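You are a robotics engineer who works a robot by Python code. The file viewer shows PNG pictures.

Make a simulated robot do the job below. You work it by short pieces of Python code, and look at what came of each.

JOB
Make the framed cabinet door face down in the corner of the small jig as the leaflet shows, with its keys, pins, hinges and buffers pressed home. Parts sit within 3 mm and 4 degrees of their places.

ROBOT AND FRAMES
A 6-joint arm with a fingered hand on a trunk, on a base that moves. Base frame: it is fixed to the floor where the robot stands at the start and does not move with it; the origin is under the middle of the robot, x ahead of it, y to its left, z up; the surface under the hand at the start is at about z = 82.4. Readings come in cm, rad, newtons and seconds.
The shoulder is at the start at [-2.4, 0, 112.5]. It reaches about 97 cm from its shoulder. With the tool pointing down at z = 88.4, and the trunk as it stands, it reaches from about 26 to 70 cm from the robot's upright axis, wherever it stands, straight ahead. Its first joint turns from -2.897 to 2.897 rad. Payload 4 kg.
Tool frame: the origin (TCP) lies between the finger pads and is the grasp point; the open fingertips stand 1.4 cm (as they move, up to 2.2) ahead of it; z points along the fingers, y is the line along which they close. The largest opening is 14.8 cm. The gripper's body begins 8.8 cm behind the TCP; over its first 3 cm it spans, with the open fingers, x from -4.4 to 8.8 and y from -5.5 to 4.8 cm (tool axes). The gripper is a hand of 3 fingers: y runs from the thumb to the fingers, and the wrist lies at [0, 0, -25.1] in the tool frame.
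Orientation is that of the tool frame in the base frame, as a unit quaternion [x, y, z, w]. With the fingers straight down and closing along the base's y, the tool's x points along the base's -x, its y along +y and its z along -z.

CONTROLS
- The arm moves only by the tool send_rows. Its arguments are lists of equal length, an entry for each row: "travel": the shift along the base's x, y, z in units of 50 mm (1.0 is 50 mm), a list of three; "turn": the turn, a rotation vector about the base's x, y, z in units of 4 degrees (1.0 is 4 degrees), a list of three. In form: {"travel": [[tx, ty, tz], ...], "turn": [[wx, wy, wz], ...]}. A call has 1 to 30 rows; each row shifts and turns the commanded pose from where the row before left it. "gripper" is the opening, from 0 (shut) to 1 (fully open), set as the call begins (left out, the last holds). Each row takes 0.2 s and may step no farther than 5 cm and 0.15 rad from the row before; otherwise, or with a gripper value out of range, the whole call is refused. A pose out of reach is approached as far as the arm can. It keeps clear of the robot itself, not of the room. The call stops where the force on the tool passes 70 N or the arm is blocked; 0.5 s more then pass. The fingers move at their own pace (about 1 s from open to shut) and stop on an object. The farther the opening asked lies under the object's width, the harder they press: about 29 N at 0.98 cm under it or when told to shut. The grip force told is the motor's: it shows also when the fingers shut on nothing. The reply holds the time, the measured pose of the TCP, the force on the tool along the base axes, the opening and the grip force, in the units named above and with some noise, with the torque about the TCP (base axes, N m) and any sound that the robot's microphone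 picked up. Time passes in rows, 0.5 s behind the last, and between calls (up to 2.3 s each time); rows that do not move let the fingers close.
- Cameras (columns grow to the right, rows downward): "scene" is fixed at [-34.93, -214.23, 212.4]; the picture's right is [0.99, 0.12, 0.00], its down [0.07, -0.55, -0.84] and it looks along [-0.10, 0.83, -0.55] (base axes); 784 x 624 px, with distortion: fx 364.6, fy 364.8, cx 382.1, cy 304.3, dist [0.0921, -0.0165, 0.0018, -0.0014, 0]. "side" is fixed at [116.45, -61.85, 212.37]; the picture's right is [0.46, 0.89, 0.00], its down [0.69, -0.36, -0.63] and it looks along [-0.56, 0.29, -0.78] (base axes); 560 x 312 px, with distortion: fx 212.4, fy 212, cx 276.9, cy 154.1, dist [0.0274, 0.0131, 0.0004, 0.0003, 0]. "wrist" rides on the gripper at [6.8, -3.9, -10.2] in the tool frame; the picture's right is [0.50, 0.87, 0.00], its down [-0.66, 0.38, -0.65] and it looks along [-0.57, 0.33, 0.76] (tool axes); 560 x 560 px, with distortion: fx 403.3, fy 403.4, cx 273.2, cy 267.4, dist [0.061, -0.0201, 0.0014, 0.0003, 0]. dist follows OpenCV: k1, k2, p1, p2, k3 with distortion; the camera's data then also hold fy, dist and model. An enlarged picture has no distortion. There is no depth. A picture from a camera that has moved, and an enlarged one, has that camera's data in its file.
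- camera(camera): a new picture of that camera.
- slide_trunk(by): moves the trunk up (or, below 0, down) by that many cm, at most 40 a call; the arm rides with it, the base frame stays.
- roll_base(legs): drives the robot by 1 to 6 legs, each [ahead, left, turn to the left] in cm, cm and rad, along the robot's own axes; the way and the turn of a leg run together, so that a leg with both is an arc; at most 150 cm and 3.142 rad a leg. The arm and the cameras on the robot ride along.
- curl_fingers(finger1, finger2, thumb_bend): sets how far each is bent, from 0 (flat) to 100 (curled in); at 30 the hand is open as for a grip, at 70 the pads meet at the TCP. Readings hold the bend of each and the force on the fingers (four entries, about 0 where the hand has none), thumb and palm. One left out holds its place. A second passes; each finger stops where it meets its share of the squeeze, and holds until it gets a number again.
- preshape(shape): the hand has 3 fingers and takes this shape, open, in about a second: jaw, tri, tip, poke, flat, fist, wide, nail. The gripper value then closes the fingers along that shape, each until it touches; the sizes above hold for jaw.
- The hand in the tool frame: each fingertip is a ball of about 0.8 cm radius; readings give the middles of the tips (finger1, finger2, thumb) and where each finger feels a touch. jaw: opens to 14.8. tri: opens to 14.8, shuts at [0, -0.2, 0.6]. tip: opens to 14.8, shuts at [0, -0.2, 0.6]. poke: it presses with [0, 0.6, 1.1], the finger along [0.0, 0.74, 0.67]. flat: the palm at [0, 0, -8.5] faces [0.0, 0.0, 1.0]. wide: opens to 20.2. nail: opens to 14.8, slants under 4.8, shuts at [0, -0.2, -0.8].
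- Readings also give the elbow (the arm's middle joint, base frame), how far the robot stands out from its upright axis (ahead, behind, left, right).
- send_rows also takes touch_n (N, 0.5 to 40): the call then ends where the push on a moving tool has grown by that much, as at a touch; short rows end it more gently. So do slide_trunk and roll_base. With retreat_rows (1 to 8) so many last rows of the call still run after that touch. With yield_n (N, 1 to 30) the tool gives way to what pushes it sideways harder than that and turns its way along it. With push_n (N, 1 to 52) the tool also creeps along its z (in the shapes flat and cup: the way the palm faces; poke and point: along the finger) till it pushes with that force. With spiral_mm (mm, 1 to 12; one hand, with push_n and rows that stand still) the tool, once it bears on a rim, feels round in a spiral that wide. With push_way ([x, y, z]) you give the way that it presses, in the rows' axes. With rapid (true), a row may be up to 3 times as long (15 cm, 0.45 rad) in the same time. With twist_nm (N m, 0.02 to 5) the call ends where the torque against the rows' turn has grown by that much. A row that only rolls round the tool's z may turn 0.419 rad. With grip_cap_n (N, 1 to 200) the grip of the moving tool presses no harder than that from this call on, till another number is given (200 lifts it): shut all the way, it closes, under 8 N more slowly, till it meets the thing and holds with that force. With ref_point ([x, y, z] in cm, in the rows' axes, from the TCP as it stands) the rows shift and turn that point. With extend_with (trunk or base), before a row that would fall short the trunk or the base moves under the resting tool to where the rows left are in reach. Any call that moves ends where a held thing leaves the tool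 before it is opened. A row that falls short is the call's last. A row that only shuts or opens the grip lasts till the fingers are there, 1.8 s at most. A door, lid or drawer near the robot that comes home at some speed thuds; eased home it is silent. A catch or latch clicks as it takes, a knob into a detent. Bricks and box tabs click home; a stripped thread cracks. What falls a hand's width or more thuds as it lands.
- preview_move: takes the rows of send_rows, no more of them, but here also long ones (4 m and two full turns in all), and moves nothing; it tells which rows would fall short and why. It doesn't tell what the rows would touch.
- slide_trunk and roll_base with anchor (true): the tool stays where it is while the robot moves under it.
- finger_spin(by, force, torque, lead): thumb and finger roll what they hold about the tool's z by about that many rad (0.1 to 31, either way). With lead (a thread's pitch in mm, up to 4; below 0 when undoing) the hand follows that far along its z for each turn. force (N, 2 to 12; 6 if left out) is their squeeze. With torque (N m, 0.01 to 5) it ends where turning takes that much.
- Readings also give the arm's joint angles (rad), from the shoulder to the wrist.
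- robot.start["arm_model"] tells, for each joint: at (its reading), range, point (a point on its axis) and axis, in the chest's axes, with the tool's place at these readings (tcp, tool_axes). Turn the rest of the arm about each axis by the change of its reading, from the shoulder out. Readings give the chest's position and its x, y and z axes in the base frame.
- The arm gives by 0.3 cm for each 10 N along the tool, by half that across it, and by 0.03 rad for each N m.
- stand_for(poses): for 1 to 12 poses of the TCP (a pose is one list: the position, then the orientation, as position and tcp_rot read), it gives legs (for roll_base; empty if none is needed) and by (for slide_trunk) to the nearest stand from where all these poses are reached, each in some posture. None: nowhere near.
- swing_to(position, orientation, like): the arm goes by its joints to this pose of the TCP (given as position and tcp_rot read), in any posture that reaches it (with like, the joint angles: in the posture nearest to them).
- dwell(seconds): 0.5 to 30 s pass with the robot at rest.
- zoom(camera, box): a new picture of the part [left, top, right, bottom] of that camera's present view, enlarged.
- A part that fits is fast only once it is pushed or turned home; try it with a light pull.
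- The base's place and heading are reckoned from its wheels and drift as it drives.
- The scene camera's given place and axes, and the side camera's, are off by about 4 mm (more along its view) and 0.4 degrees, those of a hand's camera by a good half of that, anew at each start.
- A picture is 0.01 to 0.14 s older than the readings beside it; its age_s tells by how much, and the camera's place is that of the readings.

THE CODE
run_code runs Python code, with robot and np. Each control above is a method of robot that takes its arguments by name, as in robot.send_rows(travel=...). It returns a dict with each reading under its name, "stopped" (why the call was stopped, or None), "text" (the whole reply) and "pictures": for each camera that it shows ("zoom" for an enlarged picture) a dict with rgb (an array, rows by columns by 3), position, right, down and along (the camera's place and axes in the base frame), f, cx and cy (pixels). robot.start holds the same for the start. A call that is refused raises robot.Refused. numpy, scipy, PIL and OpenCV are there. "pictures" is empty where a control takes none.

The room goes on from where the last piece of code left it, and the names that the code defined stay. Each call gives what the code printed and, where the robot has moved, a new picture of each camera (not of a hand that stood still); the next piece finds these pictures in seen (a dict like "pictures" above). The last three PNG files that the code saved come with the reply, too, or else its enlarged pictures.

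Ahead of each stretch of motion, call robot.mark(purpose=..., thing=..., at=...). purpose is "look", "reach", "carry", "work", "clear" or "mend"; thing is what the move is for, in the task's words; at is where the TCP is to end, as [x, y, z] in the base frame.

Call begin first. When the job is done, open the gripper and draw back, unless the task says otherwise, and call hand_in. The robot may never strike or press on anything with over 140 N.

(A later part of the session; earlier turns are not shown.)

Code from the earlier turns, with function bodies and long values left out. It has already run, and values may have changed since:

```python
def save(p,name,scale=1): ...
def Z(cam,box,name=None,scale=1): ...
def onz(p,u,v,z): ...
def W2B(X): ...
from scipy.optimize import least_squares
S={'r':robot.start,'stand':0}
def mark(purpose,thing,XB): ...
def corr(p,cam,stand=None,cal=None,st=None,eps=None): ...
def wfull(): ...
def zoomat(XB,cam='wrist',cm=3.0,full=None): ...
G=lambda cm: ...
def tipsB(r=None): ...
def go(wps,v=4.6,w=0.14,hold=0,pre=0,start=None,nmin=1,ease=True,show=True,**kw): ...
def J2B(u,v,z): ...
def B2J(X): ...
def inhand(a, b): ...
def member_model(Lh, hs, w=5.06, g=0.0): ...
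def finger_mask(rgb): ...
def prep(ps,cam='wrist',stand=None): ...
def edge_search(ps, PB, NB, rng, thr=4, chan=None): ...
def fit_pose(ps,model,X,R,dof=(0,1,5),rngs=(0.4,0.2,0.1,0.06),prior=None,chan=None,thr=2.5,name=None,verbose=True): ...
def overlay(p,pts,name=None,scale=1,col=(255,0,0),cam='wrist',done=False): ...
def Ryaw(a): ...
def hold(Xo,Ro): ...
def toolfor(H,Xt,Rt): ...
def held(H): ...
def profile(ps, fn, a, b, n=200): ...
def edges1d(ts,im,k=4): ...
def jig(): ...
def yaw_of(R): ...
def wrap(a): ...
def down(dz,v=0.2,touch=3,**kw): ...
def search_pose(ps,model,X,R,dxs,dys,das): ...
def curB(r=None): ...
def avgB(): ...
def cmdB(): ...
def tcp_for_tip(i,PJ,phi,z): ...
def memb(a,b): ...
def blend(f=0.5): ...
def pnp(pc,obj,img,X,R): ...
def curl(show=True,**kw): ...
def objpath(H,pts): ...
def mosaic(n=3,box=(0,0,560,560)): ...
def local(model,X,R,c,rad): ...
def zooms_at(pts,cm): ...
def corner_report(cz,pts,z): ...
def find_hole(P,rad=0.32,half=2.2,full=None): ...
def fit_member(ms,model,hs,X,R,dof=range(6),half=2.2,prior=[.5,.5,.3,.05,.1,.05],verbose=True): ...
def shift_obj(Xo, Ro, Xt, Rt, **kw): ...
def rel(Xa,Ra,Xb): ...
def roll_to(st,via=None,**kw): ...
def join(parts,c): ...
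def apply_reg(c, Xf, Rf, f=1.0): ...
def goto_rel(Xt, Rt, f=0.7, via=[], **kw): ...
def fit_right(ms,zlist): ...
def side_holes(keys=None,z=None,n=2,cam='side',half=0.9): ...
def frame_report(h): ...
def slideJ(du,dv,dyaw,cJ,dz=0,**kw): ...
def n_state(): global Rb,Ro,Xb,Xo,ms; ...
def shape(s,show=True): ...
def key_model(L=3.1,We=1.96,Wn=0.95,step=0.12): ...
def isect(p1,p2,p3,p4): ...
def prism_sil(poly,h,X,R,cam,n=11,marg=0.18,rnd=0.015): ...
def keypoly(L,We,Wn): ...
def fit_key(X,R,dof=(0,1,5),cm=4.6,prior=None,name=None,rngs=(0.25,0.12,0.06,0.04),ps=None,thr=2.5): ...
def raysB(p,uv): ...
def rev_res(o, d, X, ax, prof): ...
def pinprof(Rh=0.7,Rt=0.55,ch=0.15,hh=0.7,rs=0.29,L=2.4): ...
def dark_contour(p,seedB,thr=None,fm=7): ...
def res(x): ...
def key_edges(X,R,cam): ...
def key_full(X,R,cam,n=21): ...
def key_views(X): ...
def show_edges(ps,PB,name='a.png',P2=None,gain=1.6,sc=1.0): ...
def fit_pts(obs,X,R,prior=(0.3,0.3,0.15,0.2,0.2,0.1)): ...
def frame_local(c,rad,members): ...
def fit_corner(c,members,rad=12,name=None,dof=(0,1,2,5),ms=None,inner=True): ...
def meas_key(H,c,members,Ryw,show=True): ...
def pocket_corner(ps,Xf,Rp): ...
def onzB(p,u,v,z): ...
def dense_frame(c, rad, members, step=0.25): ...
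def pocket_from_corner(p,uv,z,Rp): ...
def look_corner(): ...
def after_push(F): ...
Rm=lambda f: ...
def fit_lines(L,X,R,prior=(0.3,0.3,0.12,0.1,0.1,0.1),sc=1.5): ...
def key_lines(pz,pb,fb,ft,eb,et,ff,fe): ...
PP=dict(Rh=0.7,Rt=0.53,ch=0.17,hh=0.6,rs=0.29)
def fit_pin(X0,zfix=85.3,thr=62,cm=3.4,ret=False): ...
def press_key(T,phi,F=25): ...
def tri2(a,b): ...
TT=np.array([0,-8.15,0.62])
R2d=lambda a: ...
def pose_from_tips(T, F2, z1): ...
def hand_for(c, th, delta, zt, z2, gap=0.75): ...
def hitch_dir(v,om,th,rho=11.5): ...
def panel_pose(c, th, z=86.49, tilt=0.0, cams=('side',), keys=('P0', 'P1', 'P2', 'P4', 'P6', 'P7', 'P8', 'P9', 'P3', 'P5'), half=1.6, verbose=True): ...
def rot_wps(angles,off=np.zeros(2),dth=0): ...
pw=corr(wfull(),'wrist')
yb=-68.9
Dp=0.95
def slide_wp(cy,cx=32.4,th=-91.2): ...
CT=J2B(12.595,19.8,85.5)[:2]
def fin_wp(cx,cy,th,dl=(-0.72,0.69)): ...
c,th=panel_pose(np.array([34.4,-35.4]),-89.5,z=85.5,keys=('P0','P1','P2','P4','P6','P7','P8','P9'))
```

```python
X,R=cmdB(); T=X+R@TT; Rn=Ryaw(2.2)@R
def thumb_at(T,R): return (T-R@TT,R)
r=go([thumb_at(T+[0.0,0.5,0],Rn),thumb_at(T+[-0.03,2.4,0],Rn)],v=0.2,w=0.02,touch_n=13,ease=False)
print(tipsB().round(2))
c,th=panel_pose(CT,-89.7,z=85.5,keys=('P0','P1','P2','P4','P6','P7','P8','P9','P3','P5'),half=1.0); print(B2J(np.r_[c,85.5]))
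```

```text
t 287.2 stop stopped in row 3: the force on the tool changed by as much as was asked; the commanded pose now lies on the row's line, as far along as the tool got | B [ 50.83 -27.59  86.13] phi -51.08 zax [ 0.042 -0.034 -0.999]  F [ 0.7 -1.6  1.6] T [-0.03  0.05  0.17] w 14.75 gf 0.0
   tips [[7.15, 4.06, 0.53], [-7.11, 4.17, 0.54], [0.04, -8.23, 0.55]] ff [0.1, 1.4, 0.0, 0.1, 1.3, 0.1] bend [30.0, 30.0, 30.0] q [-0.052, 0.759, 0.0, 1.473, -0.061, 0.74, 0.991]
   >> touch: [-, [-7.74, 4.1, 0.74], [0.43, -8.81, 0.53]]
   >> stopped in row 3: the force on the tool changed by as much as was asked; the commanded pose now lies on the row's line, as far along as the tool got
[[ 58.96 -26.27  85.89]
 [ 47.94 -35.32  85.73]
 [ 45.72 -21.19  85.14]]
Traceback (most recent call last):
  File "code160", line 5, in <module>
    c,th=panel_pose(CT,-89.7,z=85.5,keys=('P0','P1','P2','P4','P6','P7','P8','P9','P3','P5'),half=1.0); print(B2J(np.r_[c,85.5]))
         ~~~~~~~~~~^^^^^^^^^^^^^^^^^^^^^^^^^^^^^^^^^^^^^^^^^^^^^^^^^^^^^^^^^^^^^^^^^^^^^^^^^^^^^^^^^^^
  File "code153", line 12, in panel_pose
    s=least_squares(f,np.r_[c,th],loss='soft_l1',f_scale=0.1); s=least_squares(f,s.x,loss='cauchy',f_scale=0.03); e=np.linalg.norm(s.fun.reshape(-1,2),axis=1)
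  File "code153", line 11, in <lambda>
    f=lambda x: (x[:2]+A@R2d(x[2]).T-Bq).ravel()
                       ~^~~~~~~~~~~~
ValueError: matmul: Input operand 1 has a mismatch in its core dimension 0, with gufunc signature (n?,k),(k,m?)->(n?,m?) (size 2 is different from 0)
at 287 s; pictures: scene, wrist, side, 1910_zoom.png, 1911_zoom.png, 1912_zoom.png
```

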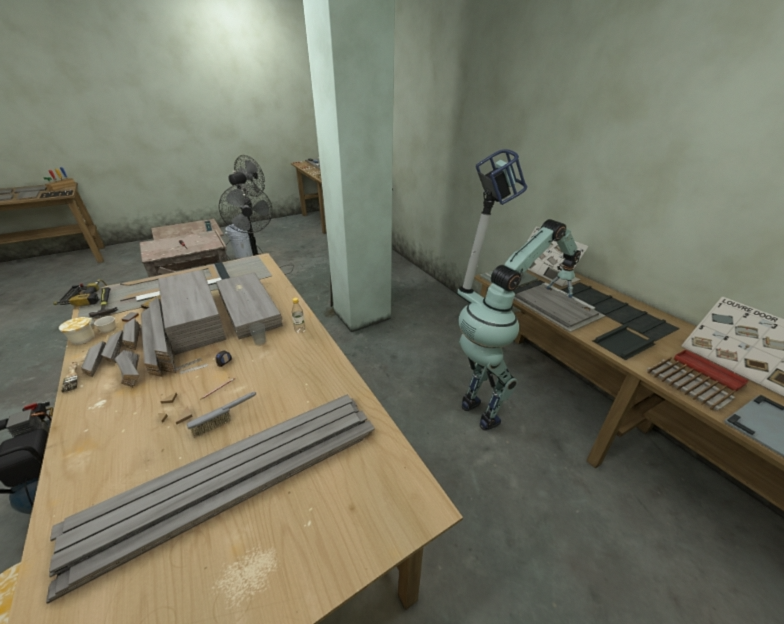

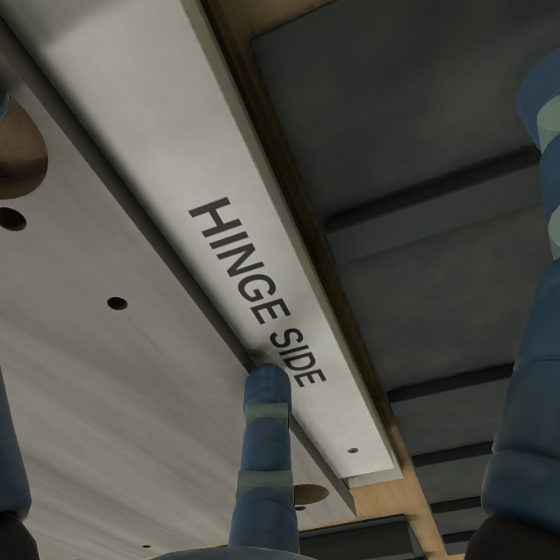

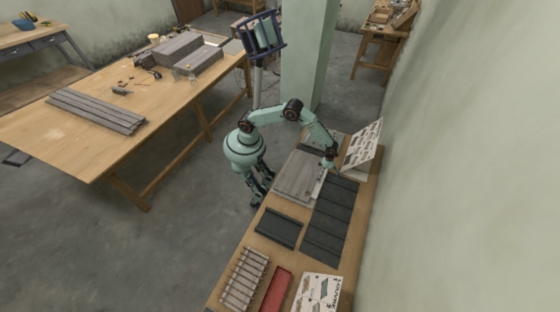

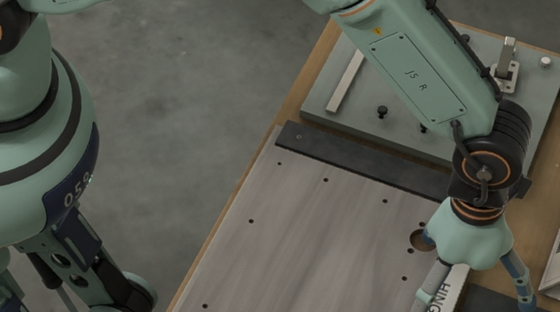

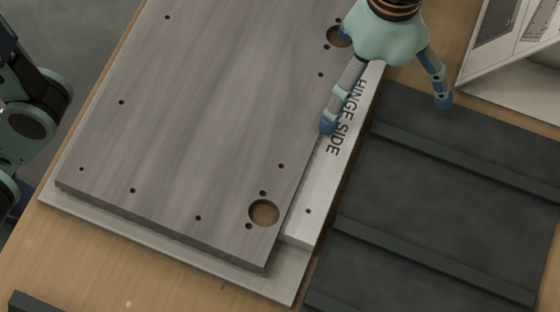

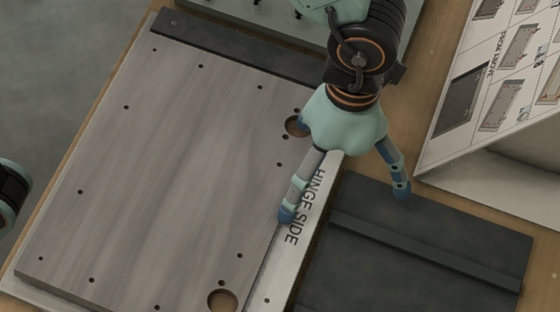

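```python
c,th=panel_pose(np.array([34.66,-35.4]),-89.8,z=85.5,keys=('P0','P1','P2','P4','P6','P7','P8','P9','P3','P5'),half=1.2); print(B2J(np.r_[c,85.5]))
p=zoomat([44,-15,85],cam='scene',cm=8); save(np.clip(p['rgb']*1.5,0,255).astype(np.uint8),'a.png',1.4)
p=zoomat([24,-15,84.5],cam='scene',cm=8); save(np.clip(p['rgb']*1.5,0,255).astype(np.uint8),'b.png',1.4)
p=Z('wrist',[0,0,200,200]); save(np.clip(p['rgb']*1.5,0,255).astype(np.uint8),'c.png',1.4)
```

```text
panel [ 34.68 -35.43 -89.86] n 10 res [0.01 0.02 0.02 0.03 0.01 0.03 0.02 0.01 0.01 0.03]
[12.66672352 21.07365175 85.5       ]
at 287 s; pictures: a.png, b.png, c.png
```

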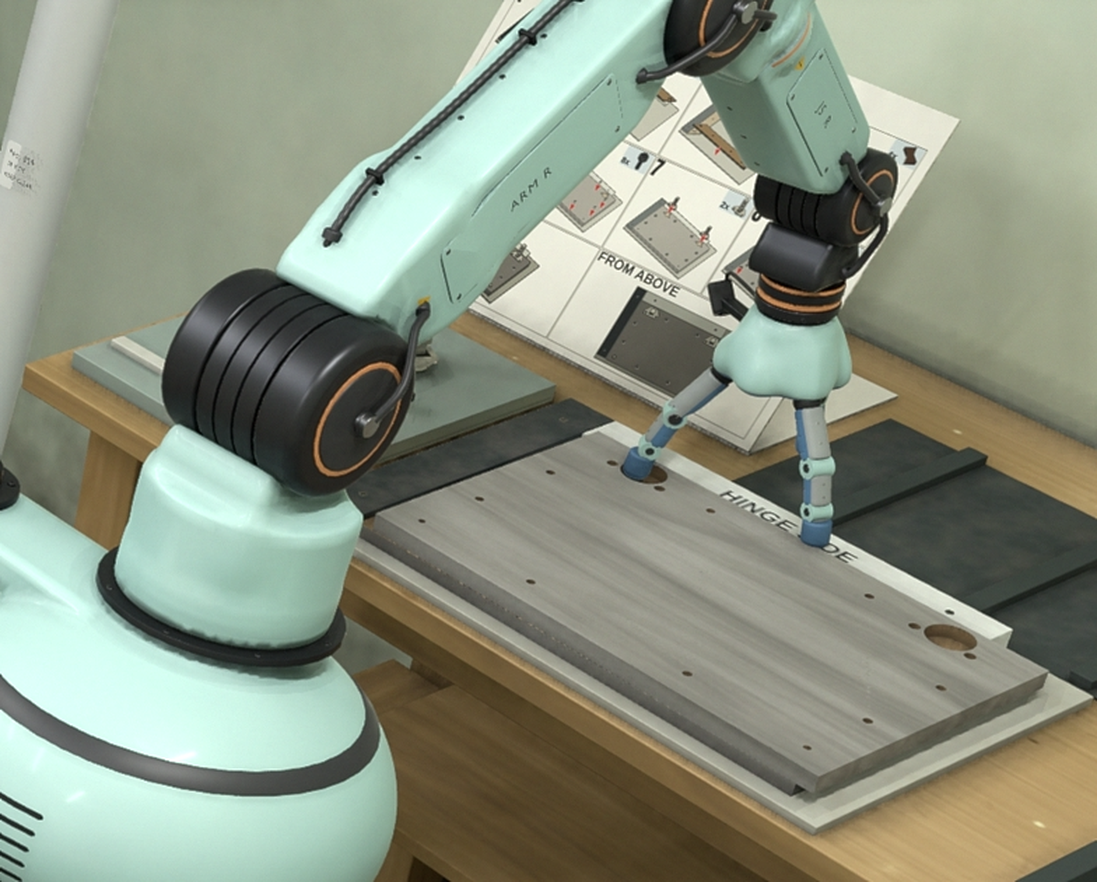

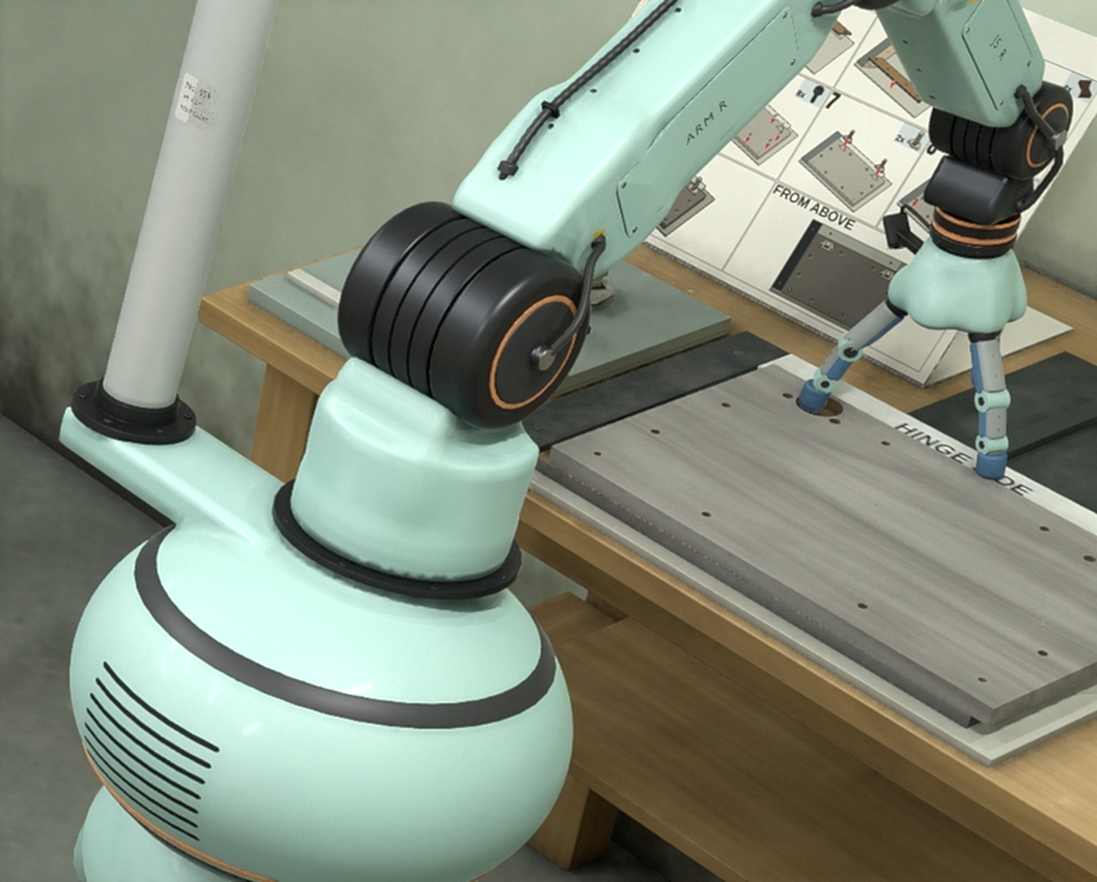

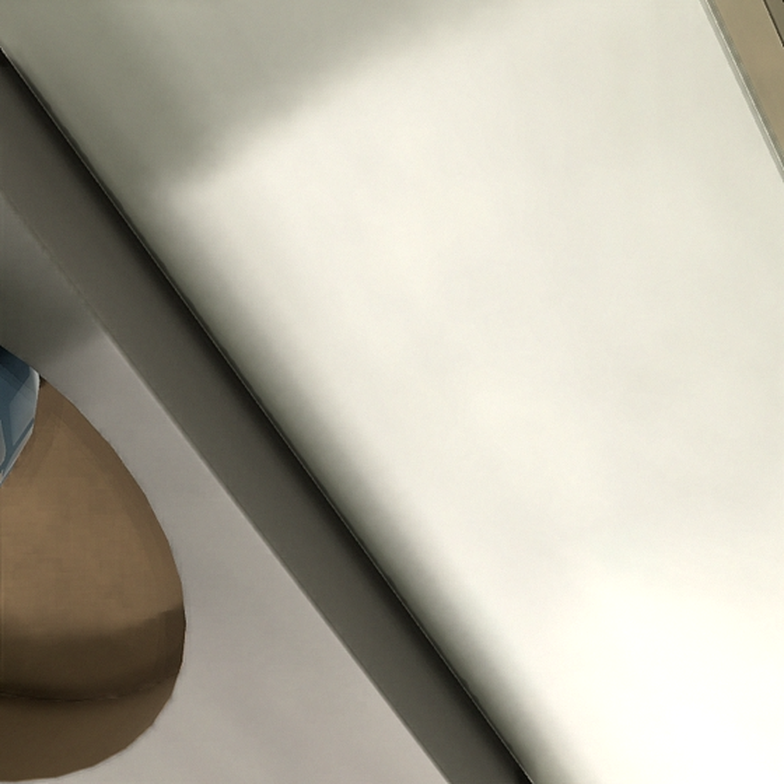

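```python
X,R=cmdB(); T=X+R@TT; Rn=Ryaw(2.2)@R
r=go([thumb_at(T+[-0.3,0.1,0],Rn),thumb_at(T+[-0.33,2.2,0],Rn)],v=0.15,w=0.02,touch_n=13,ease=False)
print(tipsB().round(2))
c,th=panel_pose(np.array([34.6,-34.8]),-89.8,z=85.5,keys=('P0','P1','P2','P4','P6','P7','P8','P9','P3','P5'),half=1.4); print(B2J(np.r_[c,85.5]))
```

```text
t 291.1 stop None | B [ 50.55 -25.68  86.06] phi -48.10 zax [ 0.035 -0.029 -0.999]  err [-0.18 -0.47 -0.07] [ 2.6  8.1 13.3] F [ -1.5 -10.6   2.5] T [0.11 0.14 0.66] w 14.74 gf 0.0
   tips [[7.15, 4.06, 0.53], [-7.05, 4.09, 0.59], [0.0, -7.89, 0.62]] ff [0.1, 0.1, 0.1, 0.0, 10.6, 0.0] bend [30.0, 30.0, 30.0] q [-0.087, 0.759, 0.0, 1.471, -0.065, 0.747, 0.977]
   >> touch: [-, -, [0.43, -8.62, 0.6]]
[[ 58.6  -23.94  85.77]
 [ 48.06 -33.45  85.61]
 [ 45.31 -19.83  85.09]]
panel [ 34.7  -34.12 -89.59] n 10 res [0.03 0.02 0.01 0.02 0.02 0.03 0.02 0.01 0.02 0.02]
[12.63705241 19.75923153 85.5       ]
at 291 s; pictures: scene, wrist, side, 1944_zoom.png, 1945_zoom.png, 1946_zoom.png
```

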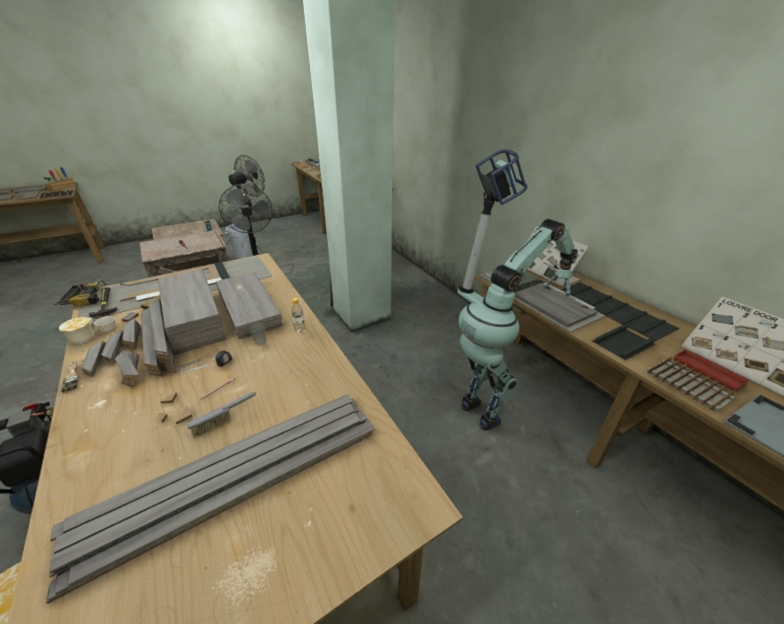

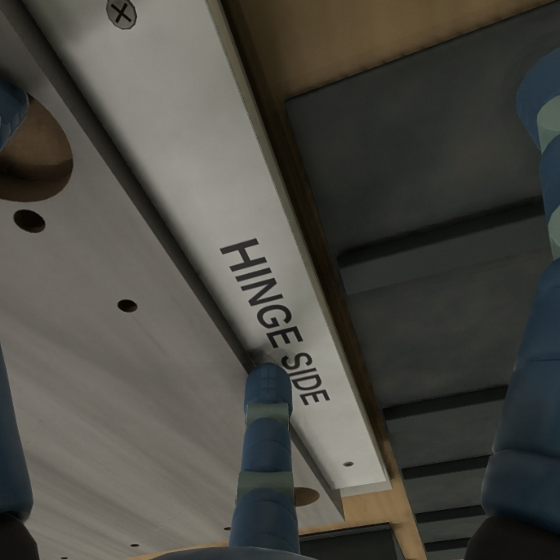

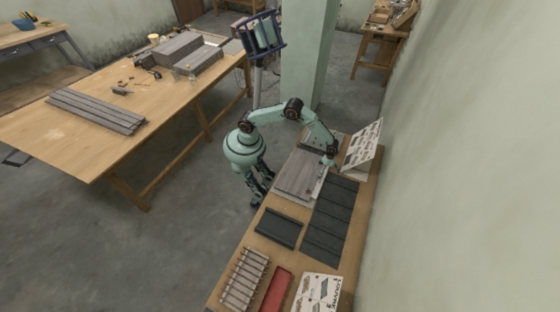

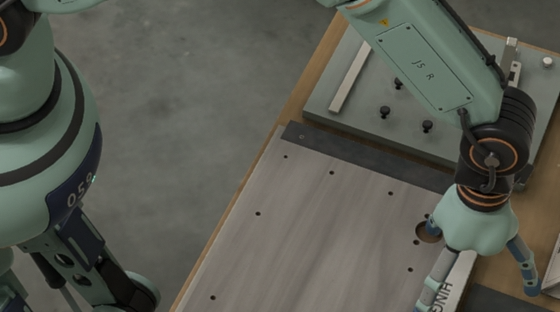

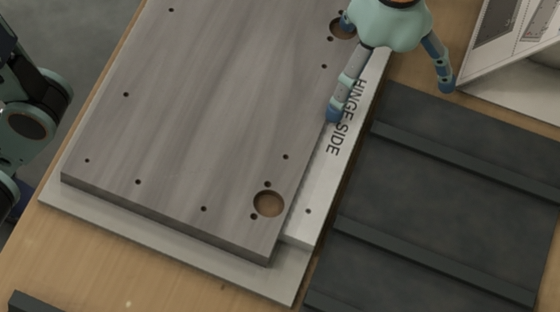

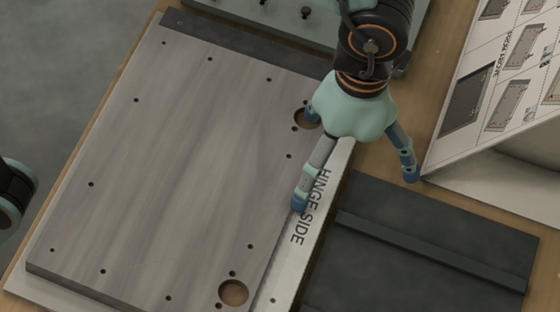

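```python
X,R=cmdB()
r=go([(X+[0.1,-0.4,0],R),(X+[0.6,-0.42,0],R)],v=0.12,ease=False,hold=1)
print(tipsB().round(2))
c,th=panel_pose(CT,-89.7,z=85.5,keys=('P0','P1','P2','P4','P6','P7','P8','P9','P3','P5'),half=1.0); print(B2J(np.r_[c,85.5]))
```

```text
t 293.4 stop None | B [ 51.1  -26.    86.12] phi -47.58 zax [ 0.041 -0.037 -0.998]  err [-0.24 -0.37 -0.02] [-5.   2.6 22.4] F [-4.7 -9.7 -1. ] T [-0.18 -0.07  0.86] w 14.74 gf 0.0
   tips [[7.15, 4.06, 0.53], [-7.05, 4.09, 0.59], [0.04, -8.39, 0.49]] ff [0.0, 0.0, 0.0, 0.1, 10.5, 0.0] bend [30.0, 30.0, 30.0] q [-0.084, 0.768, 0.0, 1.452, -0.075, 0.752, 0.972]
   >> touch: [-, -, [0.44, -8.98, 0.26]]
[[ 59.13 -24.19  85.86]
 [ 48.67 -33.79  85.72]
 [ 45.5  -19.81  85.17]]
panel [ 34.7  -34.11 -89.6 ] n 10 res [0.01 0.   0.04 0.01 0.01 0.02 0.01 0.01 0.02 0.02]
[12.63753039 19.75663371 85.5       ]
at 293 s; pictures: scene, wrist, side, 1959_zoom.png, 1960_zoom.png, 1961_zoom.png
```

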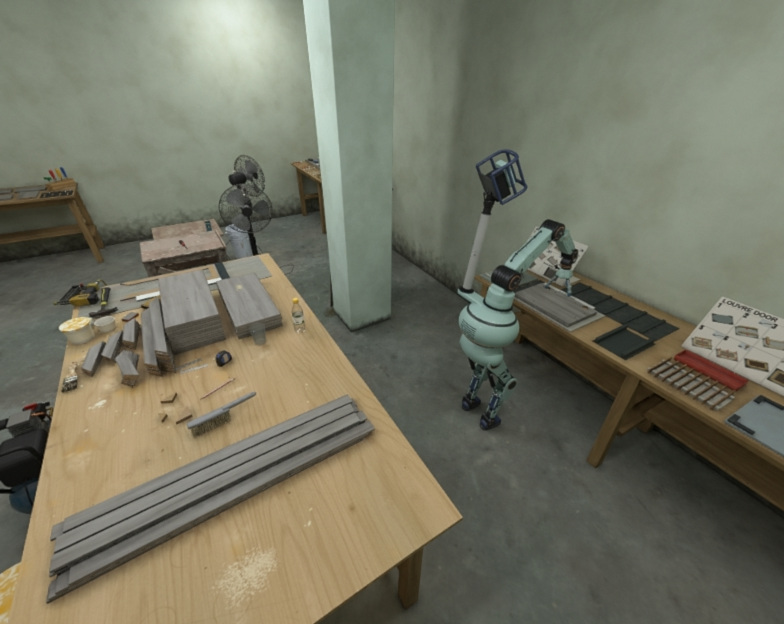

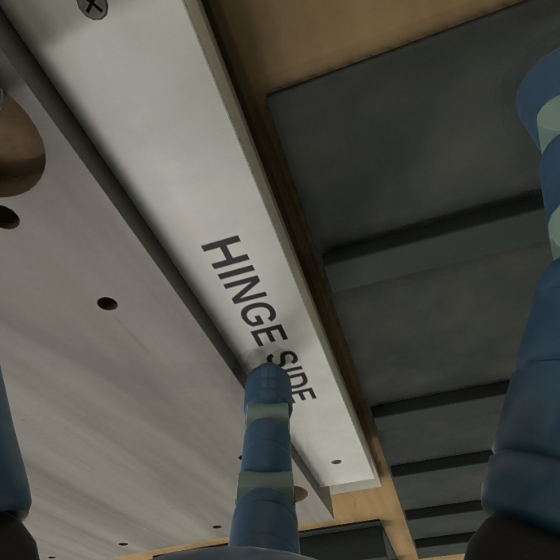

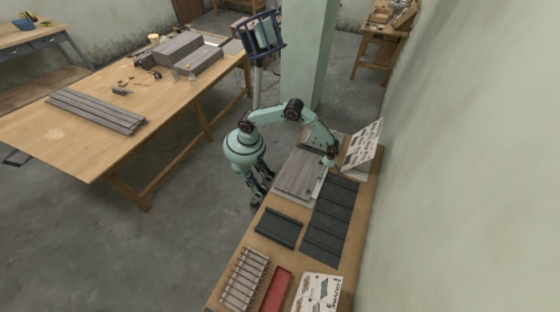

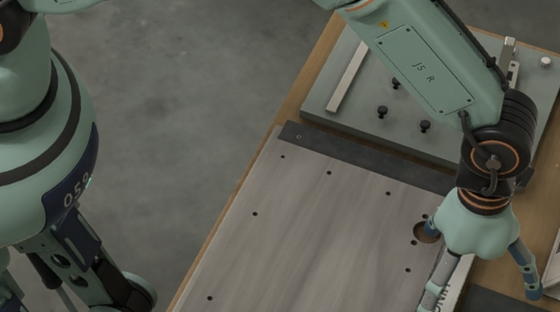

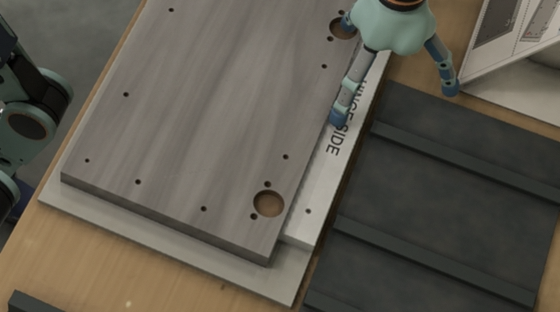

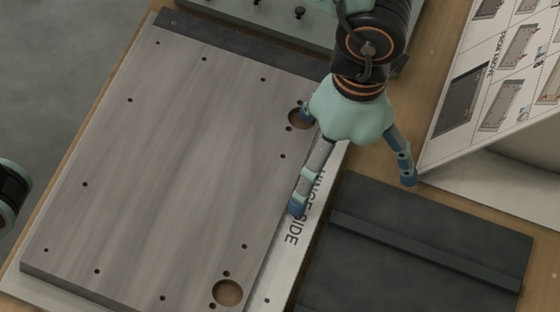

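```python
X,R=cmdB()
r=go([(X+[-0.25,-0.7,0],R),(X+[-0.05,-1.2,0],R)],v=0.25,ease=False,show=False)
r=go([(X+[0.5,-1.15,0],R)],v=0.12,ease=False,hold=1)
print(tipsB().round(2))
c,th=panel_pose(CT,-89.7,z=85.5,keys=('P0','P1','P2','P4','P6','P7','P8','P9','P3','P5'),half=1.0); print(B2J(np.r_[c,85.5]))
```

```text
t 296.5 stop None | B [ 51.5  -26.72  86.13] phi -48.75 zax [ 0.037 -0.03  -0.999]  err [-0.34  0.06 -0.01] [2.4 5.7 2.2] F [-3.2  0.5  0.1] T [0.05 0.05 0.24] w 14.74 gf 0.1
   tips [[7.15, 4.06, 0.53], [-7.05, 4.09, 0.59], [-0.06, -8.35, 0.42]] ff [0.1, 0.0, 0.0, 0.1, 3.4, 0.0] bend [30.0, 30.0, 30.0] q [-0.065, 0.778, 0.0, 1.431, -0.059, 0.763, 0.962]
   >> touch: [-, -, [0.42, -7.96, 0.27]]
[[ 59.57 -25.07  85.85]
 [ 48.92 -34.46  85.68]
 [ 45.97 -20.51  85.32]]
panel [ 34.7  -34.11 -89.59] n 10 res [0.01 0.   0.04 0.01 0.02 0.02 0.01 0.01 0.02 0.02]
[12.63774452 19.75591792 85.5       ]
at 297 s; pictures: scene, wrist, side, 1975_zoom.png, 1976_zoom.png, 1977_zoom.png
```

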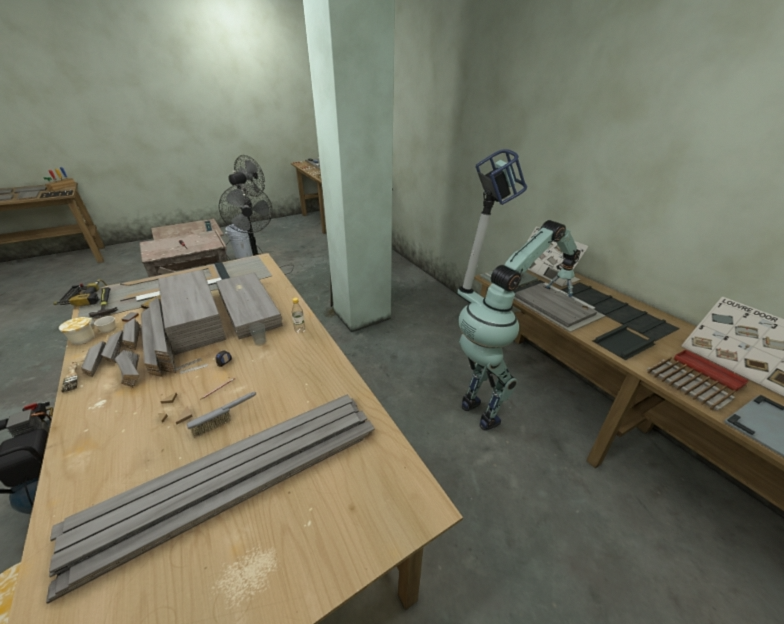

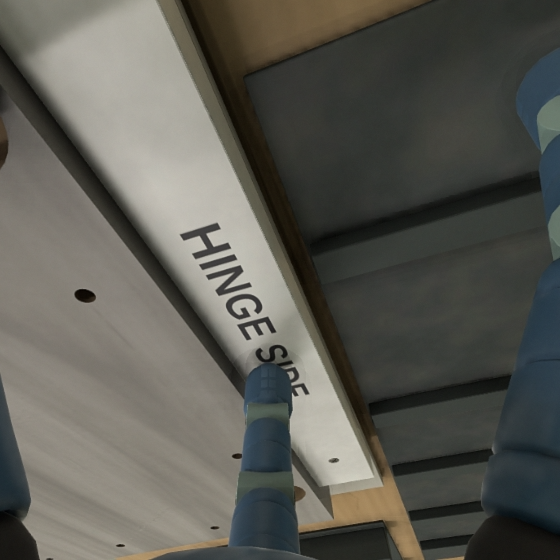

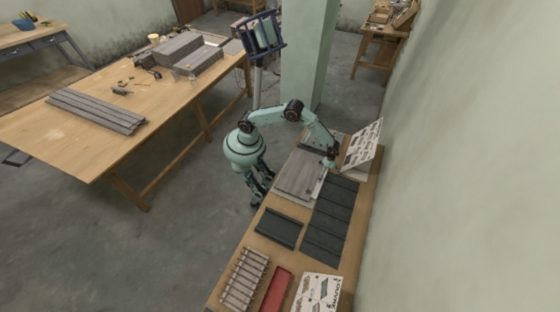

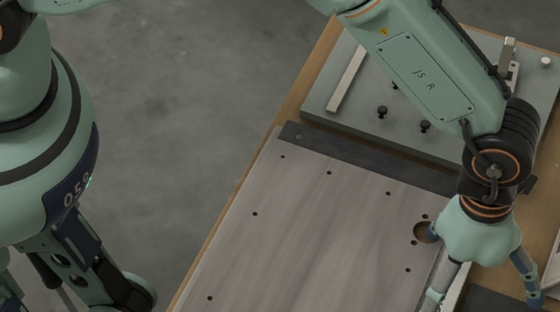

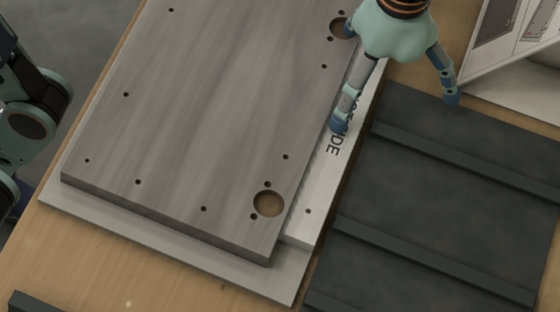

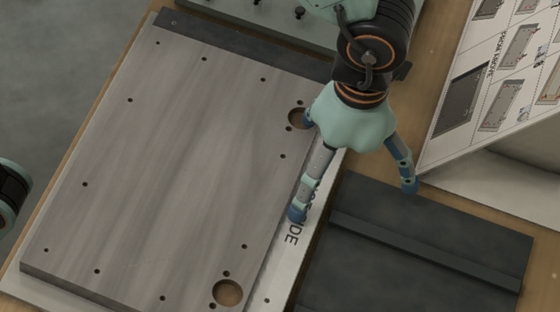

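```python
X,R=cmdB()
r=go([(X+[0.42,0.1,0],R)],v=0.12,ease=False,hold=1)
c,th=panel_pose(CT,-89.7,z=85.5,keys=('P0','P1','P2','P4','P6','P7','P8','P9','P3','P5'),half=1.0); print(B2J(np.r_[c,85.5]))
```

```text
t 297.7 stop None | B [ 51.82 -26.64  86.07] phi -48.57 zax [ 0.039 -0.032 -0.999]  err [-0.44  0.04 -0.06] [0.  3.8 5.2] F [-6.2 -0.2 -0.4] T [-0.03 -0.    0.37] w 14.74 gf 0.1
   tips [[7.15, 4.06, 0.53], [-7.05, 4.09, 0.59], [0.02, -8.36, 0.54]] ff [0.0, 0.0, 0.0, 0.0, 5.7, 0.0] bend [30.0, 30.0, 30.0] q [-0.066, 0.785, 0.0, 1.414, -0.063, 0.773, 0.962]
   >> touch: [-, -, [0.18, -8.04, 0.44]]
panel [ 34.73 -34.1  -89.7 ] n 10 res [0.01 0.   0.04 0.01 0.01 0.01 0.03 0.02 0.01 0.02]
[12.60944274 19.74642227 85.5       ]
at 298 s; pictures: scene, wrist, side, 1989_zoom.png, 1990_zoom.png, 1991_zoom.png
```

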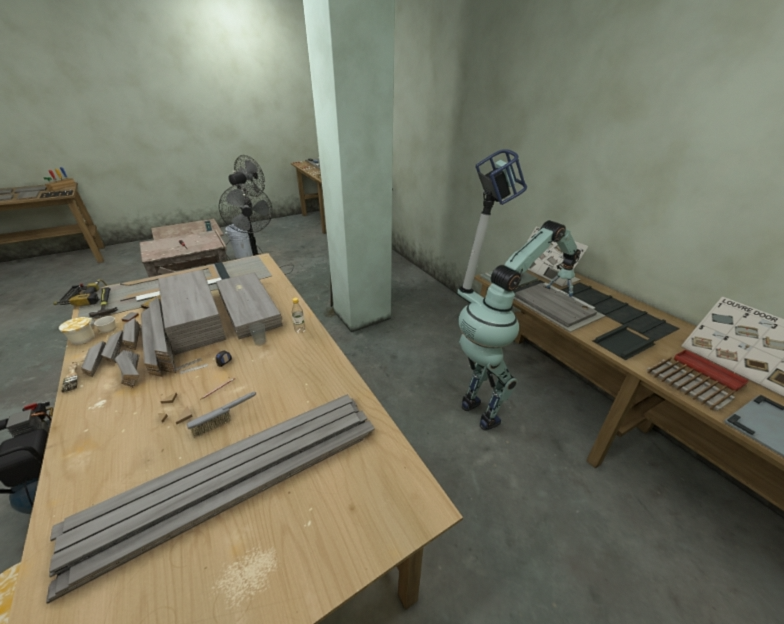

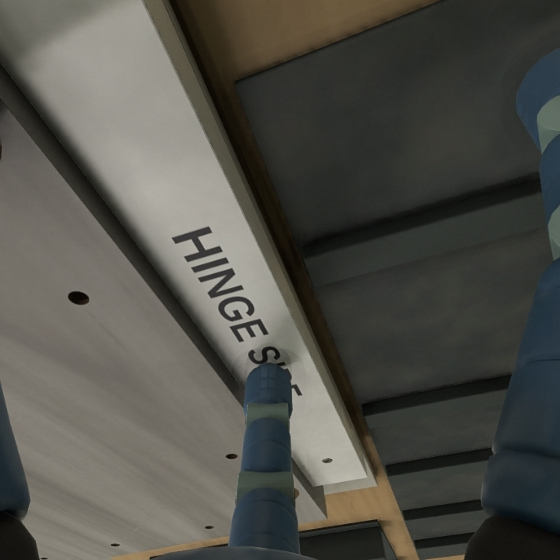

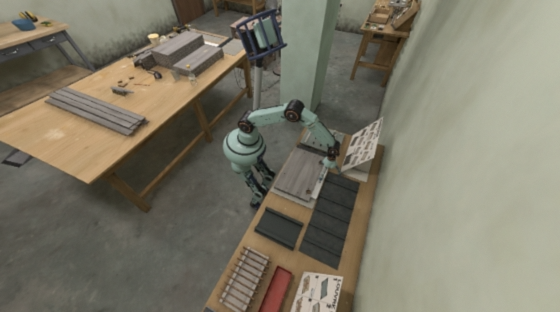

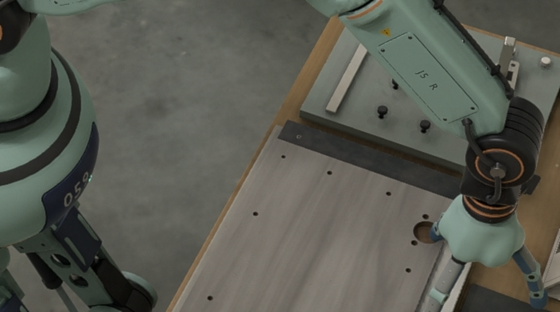

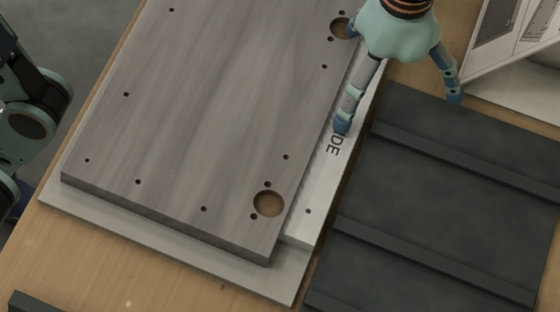

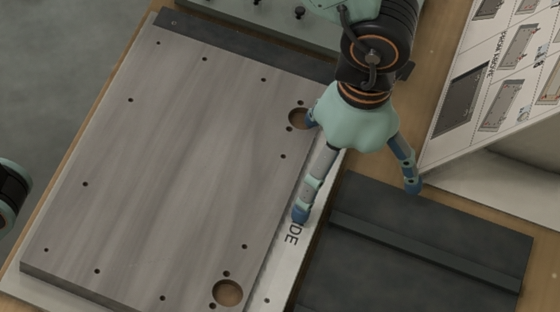

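```python
mark('clear','panel',[49,-25,89.5])
X,R=cmdB()
r=go([(X+[-1.2,0,0.05],R),(X+[-1.4,0,2.6],R),([42,-19,90.3],-25),([33.0,-3.3,89.3],0)],v=[0.6,1.3,4,4],hold=0)
S['cmd']=None
r=shape('tip')
c,th=panel_pose(CT,-89.7,z=85.5,keys=('P0','P1','P2','P4','P6','P7','P8','P9','P3','P5'),half=1.0); print(B2J(np.r_[c,85.5]))
ims=[]
for box in ([272,170,318,196],): p=Z('side',box); ims.append(np.clip(p['rgb']*1.5,0,255).astype(np.uint8))
save(ims[0],'a.png',2.6)
p=Z('scene',[545,300,605,335]); save(np.clip(p['rgb']*1.6,0,255).astype(np.uint8),'b.png',1.8)
```

```text
t 300.8 stop None | B [32.79 -3.14 89.2 ] phi -0.36 zax [-0.     0.004 -1.   ]  err [-0.21  0.16 -0.1 ] [ 3.8  0.5 -6.3] F [ 0.3  0.2 -0.5] T [ 0.   -0.05  0.  ] w 14.74 gf 0.0
   tips [[7.15, 4.06, 0.53], [-7.05, 4.09, 0.59], [-0.02, -8.11, 0.62]] ff [0.1, 0.1, 0.0, 0.0, 0.1, 0.0] bend [30.0, 30.0, 30.0] q [-0.578, 0.545, 0.0, 1.854, -0.117, 0.635, 0.679]
t 301.7 stop None | B [32.77 -3.19 89.24] phi -0.43 zax [-0.001  0.005 -1.   ]  F [ 0.1 -0.5  0.1] T [ 0.02  0.03 -0.03] w 14.74 gf 0.1
   tips [[7.15, 4.06, 0.53], [-7.05, 4.09, 0.59], [-0.02, -8.11, 0.62]] ff [0.0, 0.0, 0.0, 0.0, 0.0, 0.1] bend [30.0, 30.0, 30.0] q [-0.576, 0.543, 0.0, 1.854, -0.113, 0.634, 0.675]
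panel [ 34.73 -34.11 -89.7 ] n 10 res [0.01 0.   0.04 0.01 0.01 0.01 0.02 0.02 0.02 0.02]
[12.61009996 19.74819565 85.5       ]
at 302 s; pictures: scene, wrist, side, a.png, b.png
```

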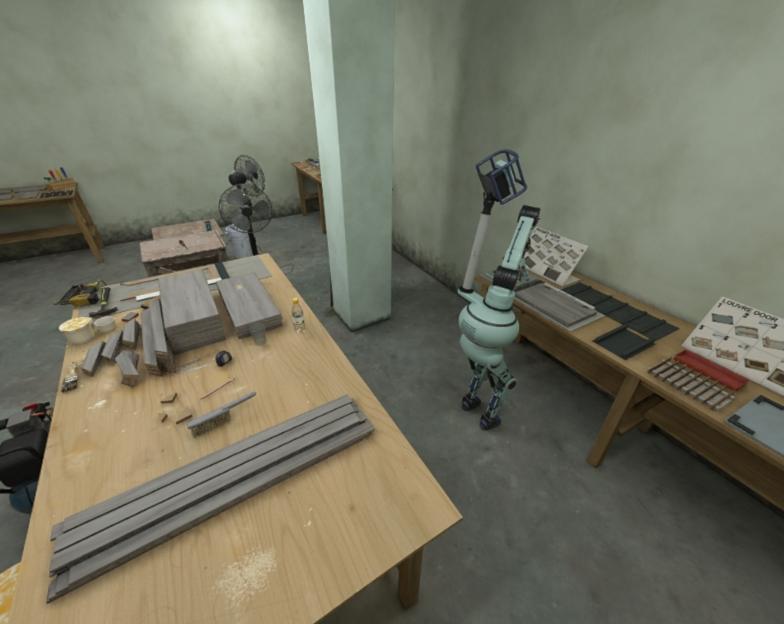

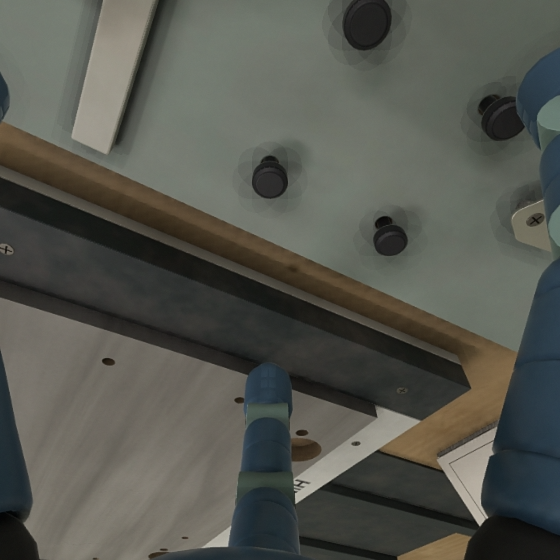

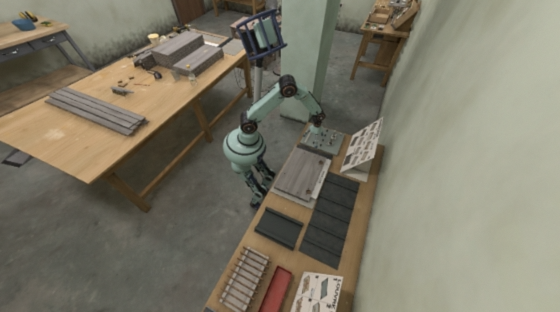

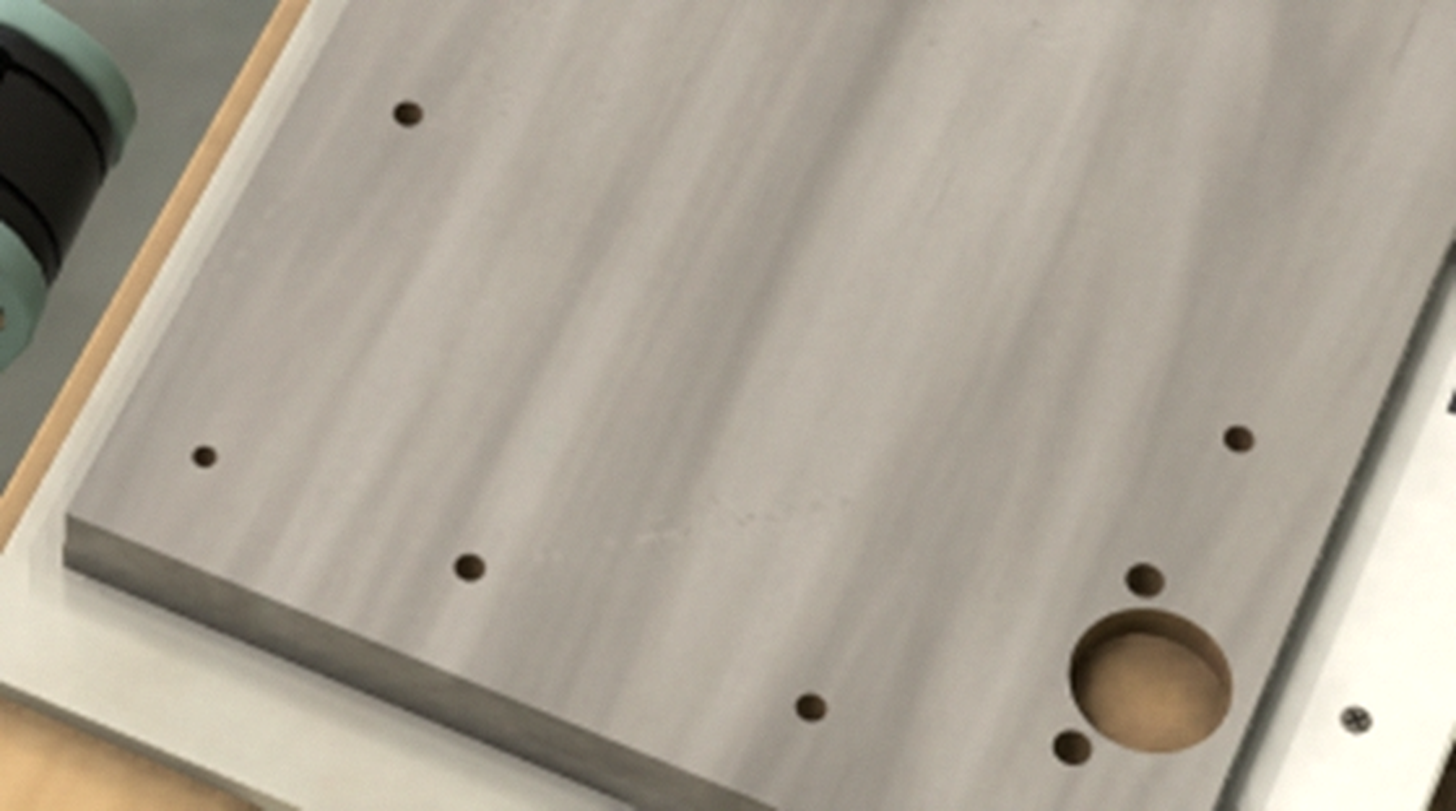

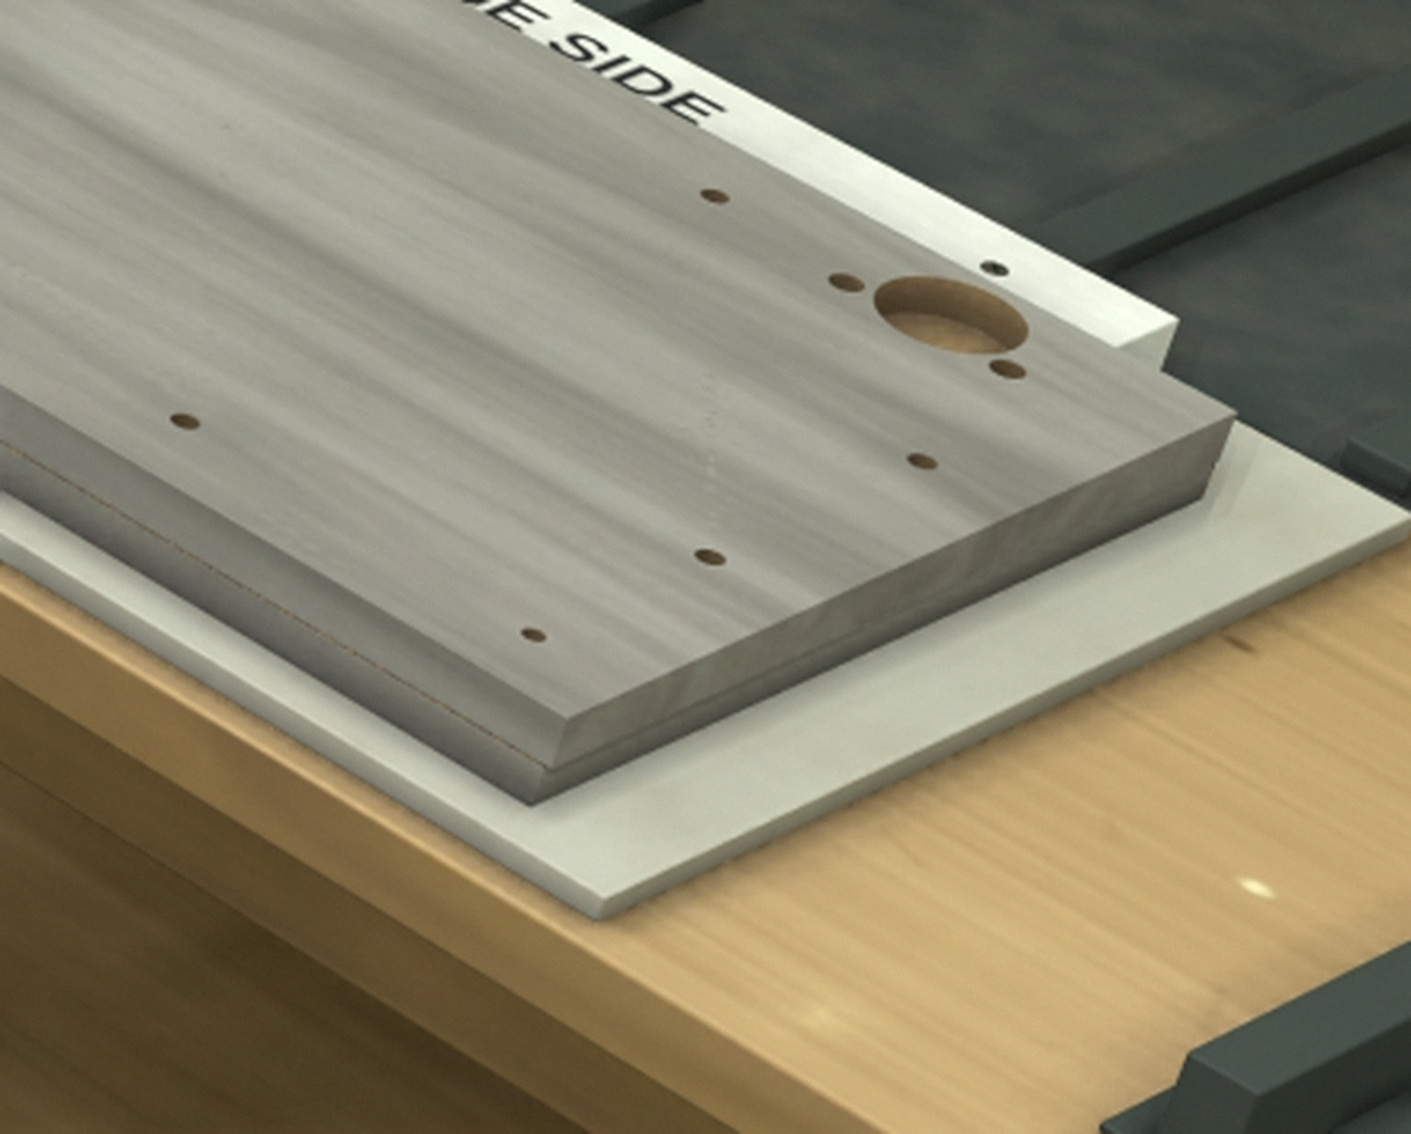

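```python
PINS={(i,j):np.array([33.0+6*i,-3.42+6*j,85.3]) for i in (0,1) for j in range(4)}
P=PINS[(0,0)]
mark('reach','pin',P+[0,0,0.22])
r=go([(np.r_[P[:2],87.6],0)],v=0.45,gripper=G(2.8),hold=1)
def fit_pin(X0,zfix=None,thr=None,cm=3.6,name=None):
    p=zooms_at([X0-[0,0,0.6]],cm)[0]; c=dark_contour(p,X0-[0,0,0.3],thr=thr)[::3]; o,d=raysB(p,c)
    def res(x):
        X=np.r_[x[:2],zfix if zfix else x[2]]; e,s=rev_res(o,d,X,np.array([0,0,-1.]),pinprof(L=1.7,**PP)+[(1.701,0.41),(1.702,0.41)]); return e/0.01
    x0=np.array(X0[:2] if zfix else X0,float); s=least_squares(res,x0,loss='soft_l1',diff_step=1e-5,x_scale=0.1); s=least_squares(res,s.x,loss='cauchy',diff_step=1e-5,x_scale=0.1)
    print('pin',s.x.round(2),'med %.3f'%(np.median(abs(s.fun))*0.01),len(c))
    if name:
        im=np.clip(p['rgb']*1.5,0,255).astype(np.uint8)
        for (u,v),e in zip(c.astype(int),s.fun): im[v,u]=(255,0,0) if abs(e)<2 else (0,0,255)
        save(im,name,1.5)
    return np.r_[s.x[:2],zfix if zfix else s.x[2]]
Pm=fit_pin(P,name='a.png')
```

```text
t 303.5 stop None | B [32.99 -3.44 87.55] phi 0.02 zax [-0.004 -0.    -1.   ]  err [-0.01 -0.02 -0.05] [-0.   4.5  0.4] F [ 0.1 -1.4 -0.1] T [0.   0.   0.02] w 4.54 gf 0.0
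   tips [[2.43, 1.33, 0.63], [-2.24, 1.24, 0.64], [-0.02, -3.56, 0.62]] ff [0.1, 0.0, 0.1, 0.0, 0.0, 0.1] bend [59.0, 61.0, 55.0] q [-0.569, 0.579, 0.0, 1.847, -0.12, 0.611, 0.667]
pin [33.01 -3.44 85.35] med 0.005 238
at 304 s; pictures: scene, wrist, side, a.png
```

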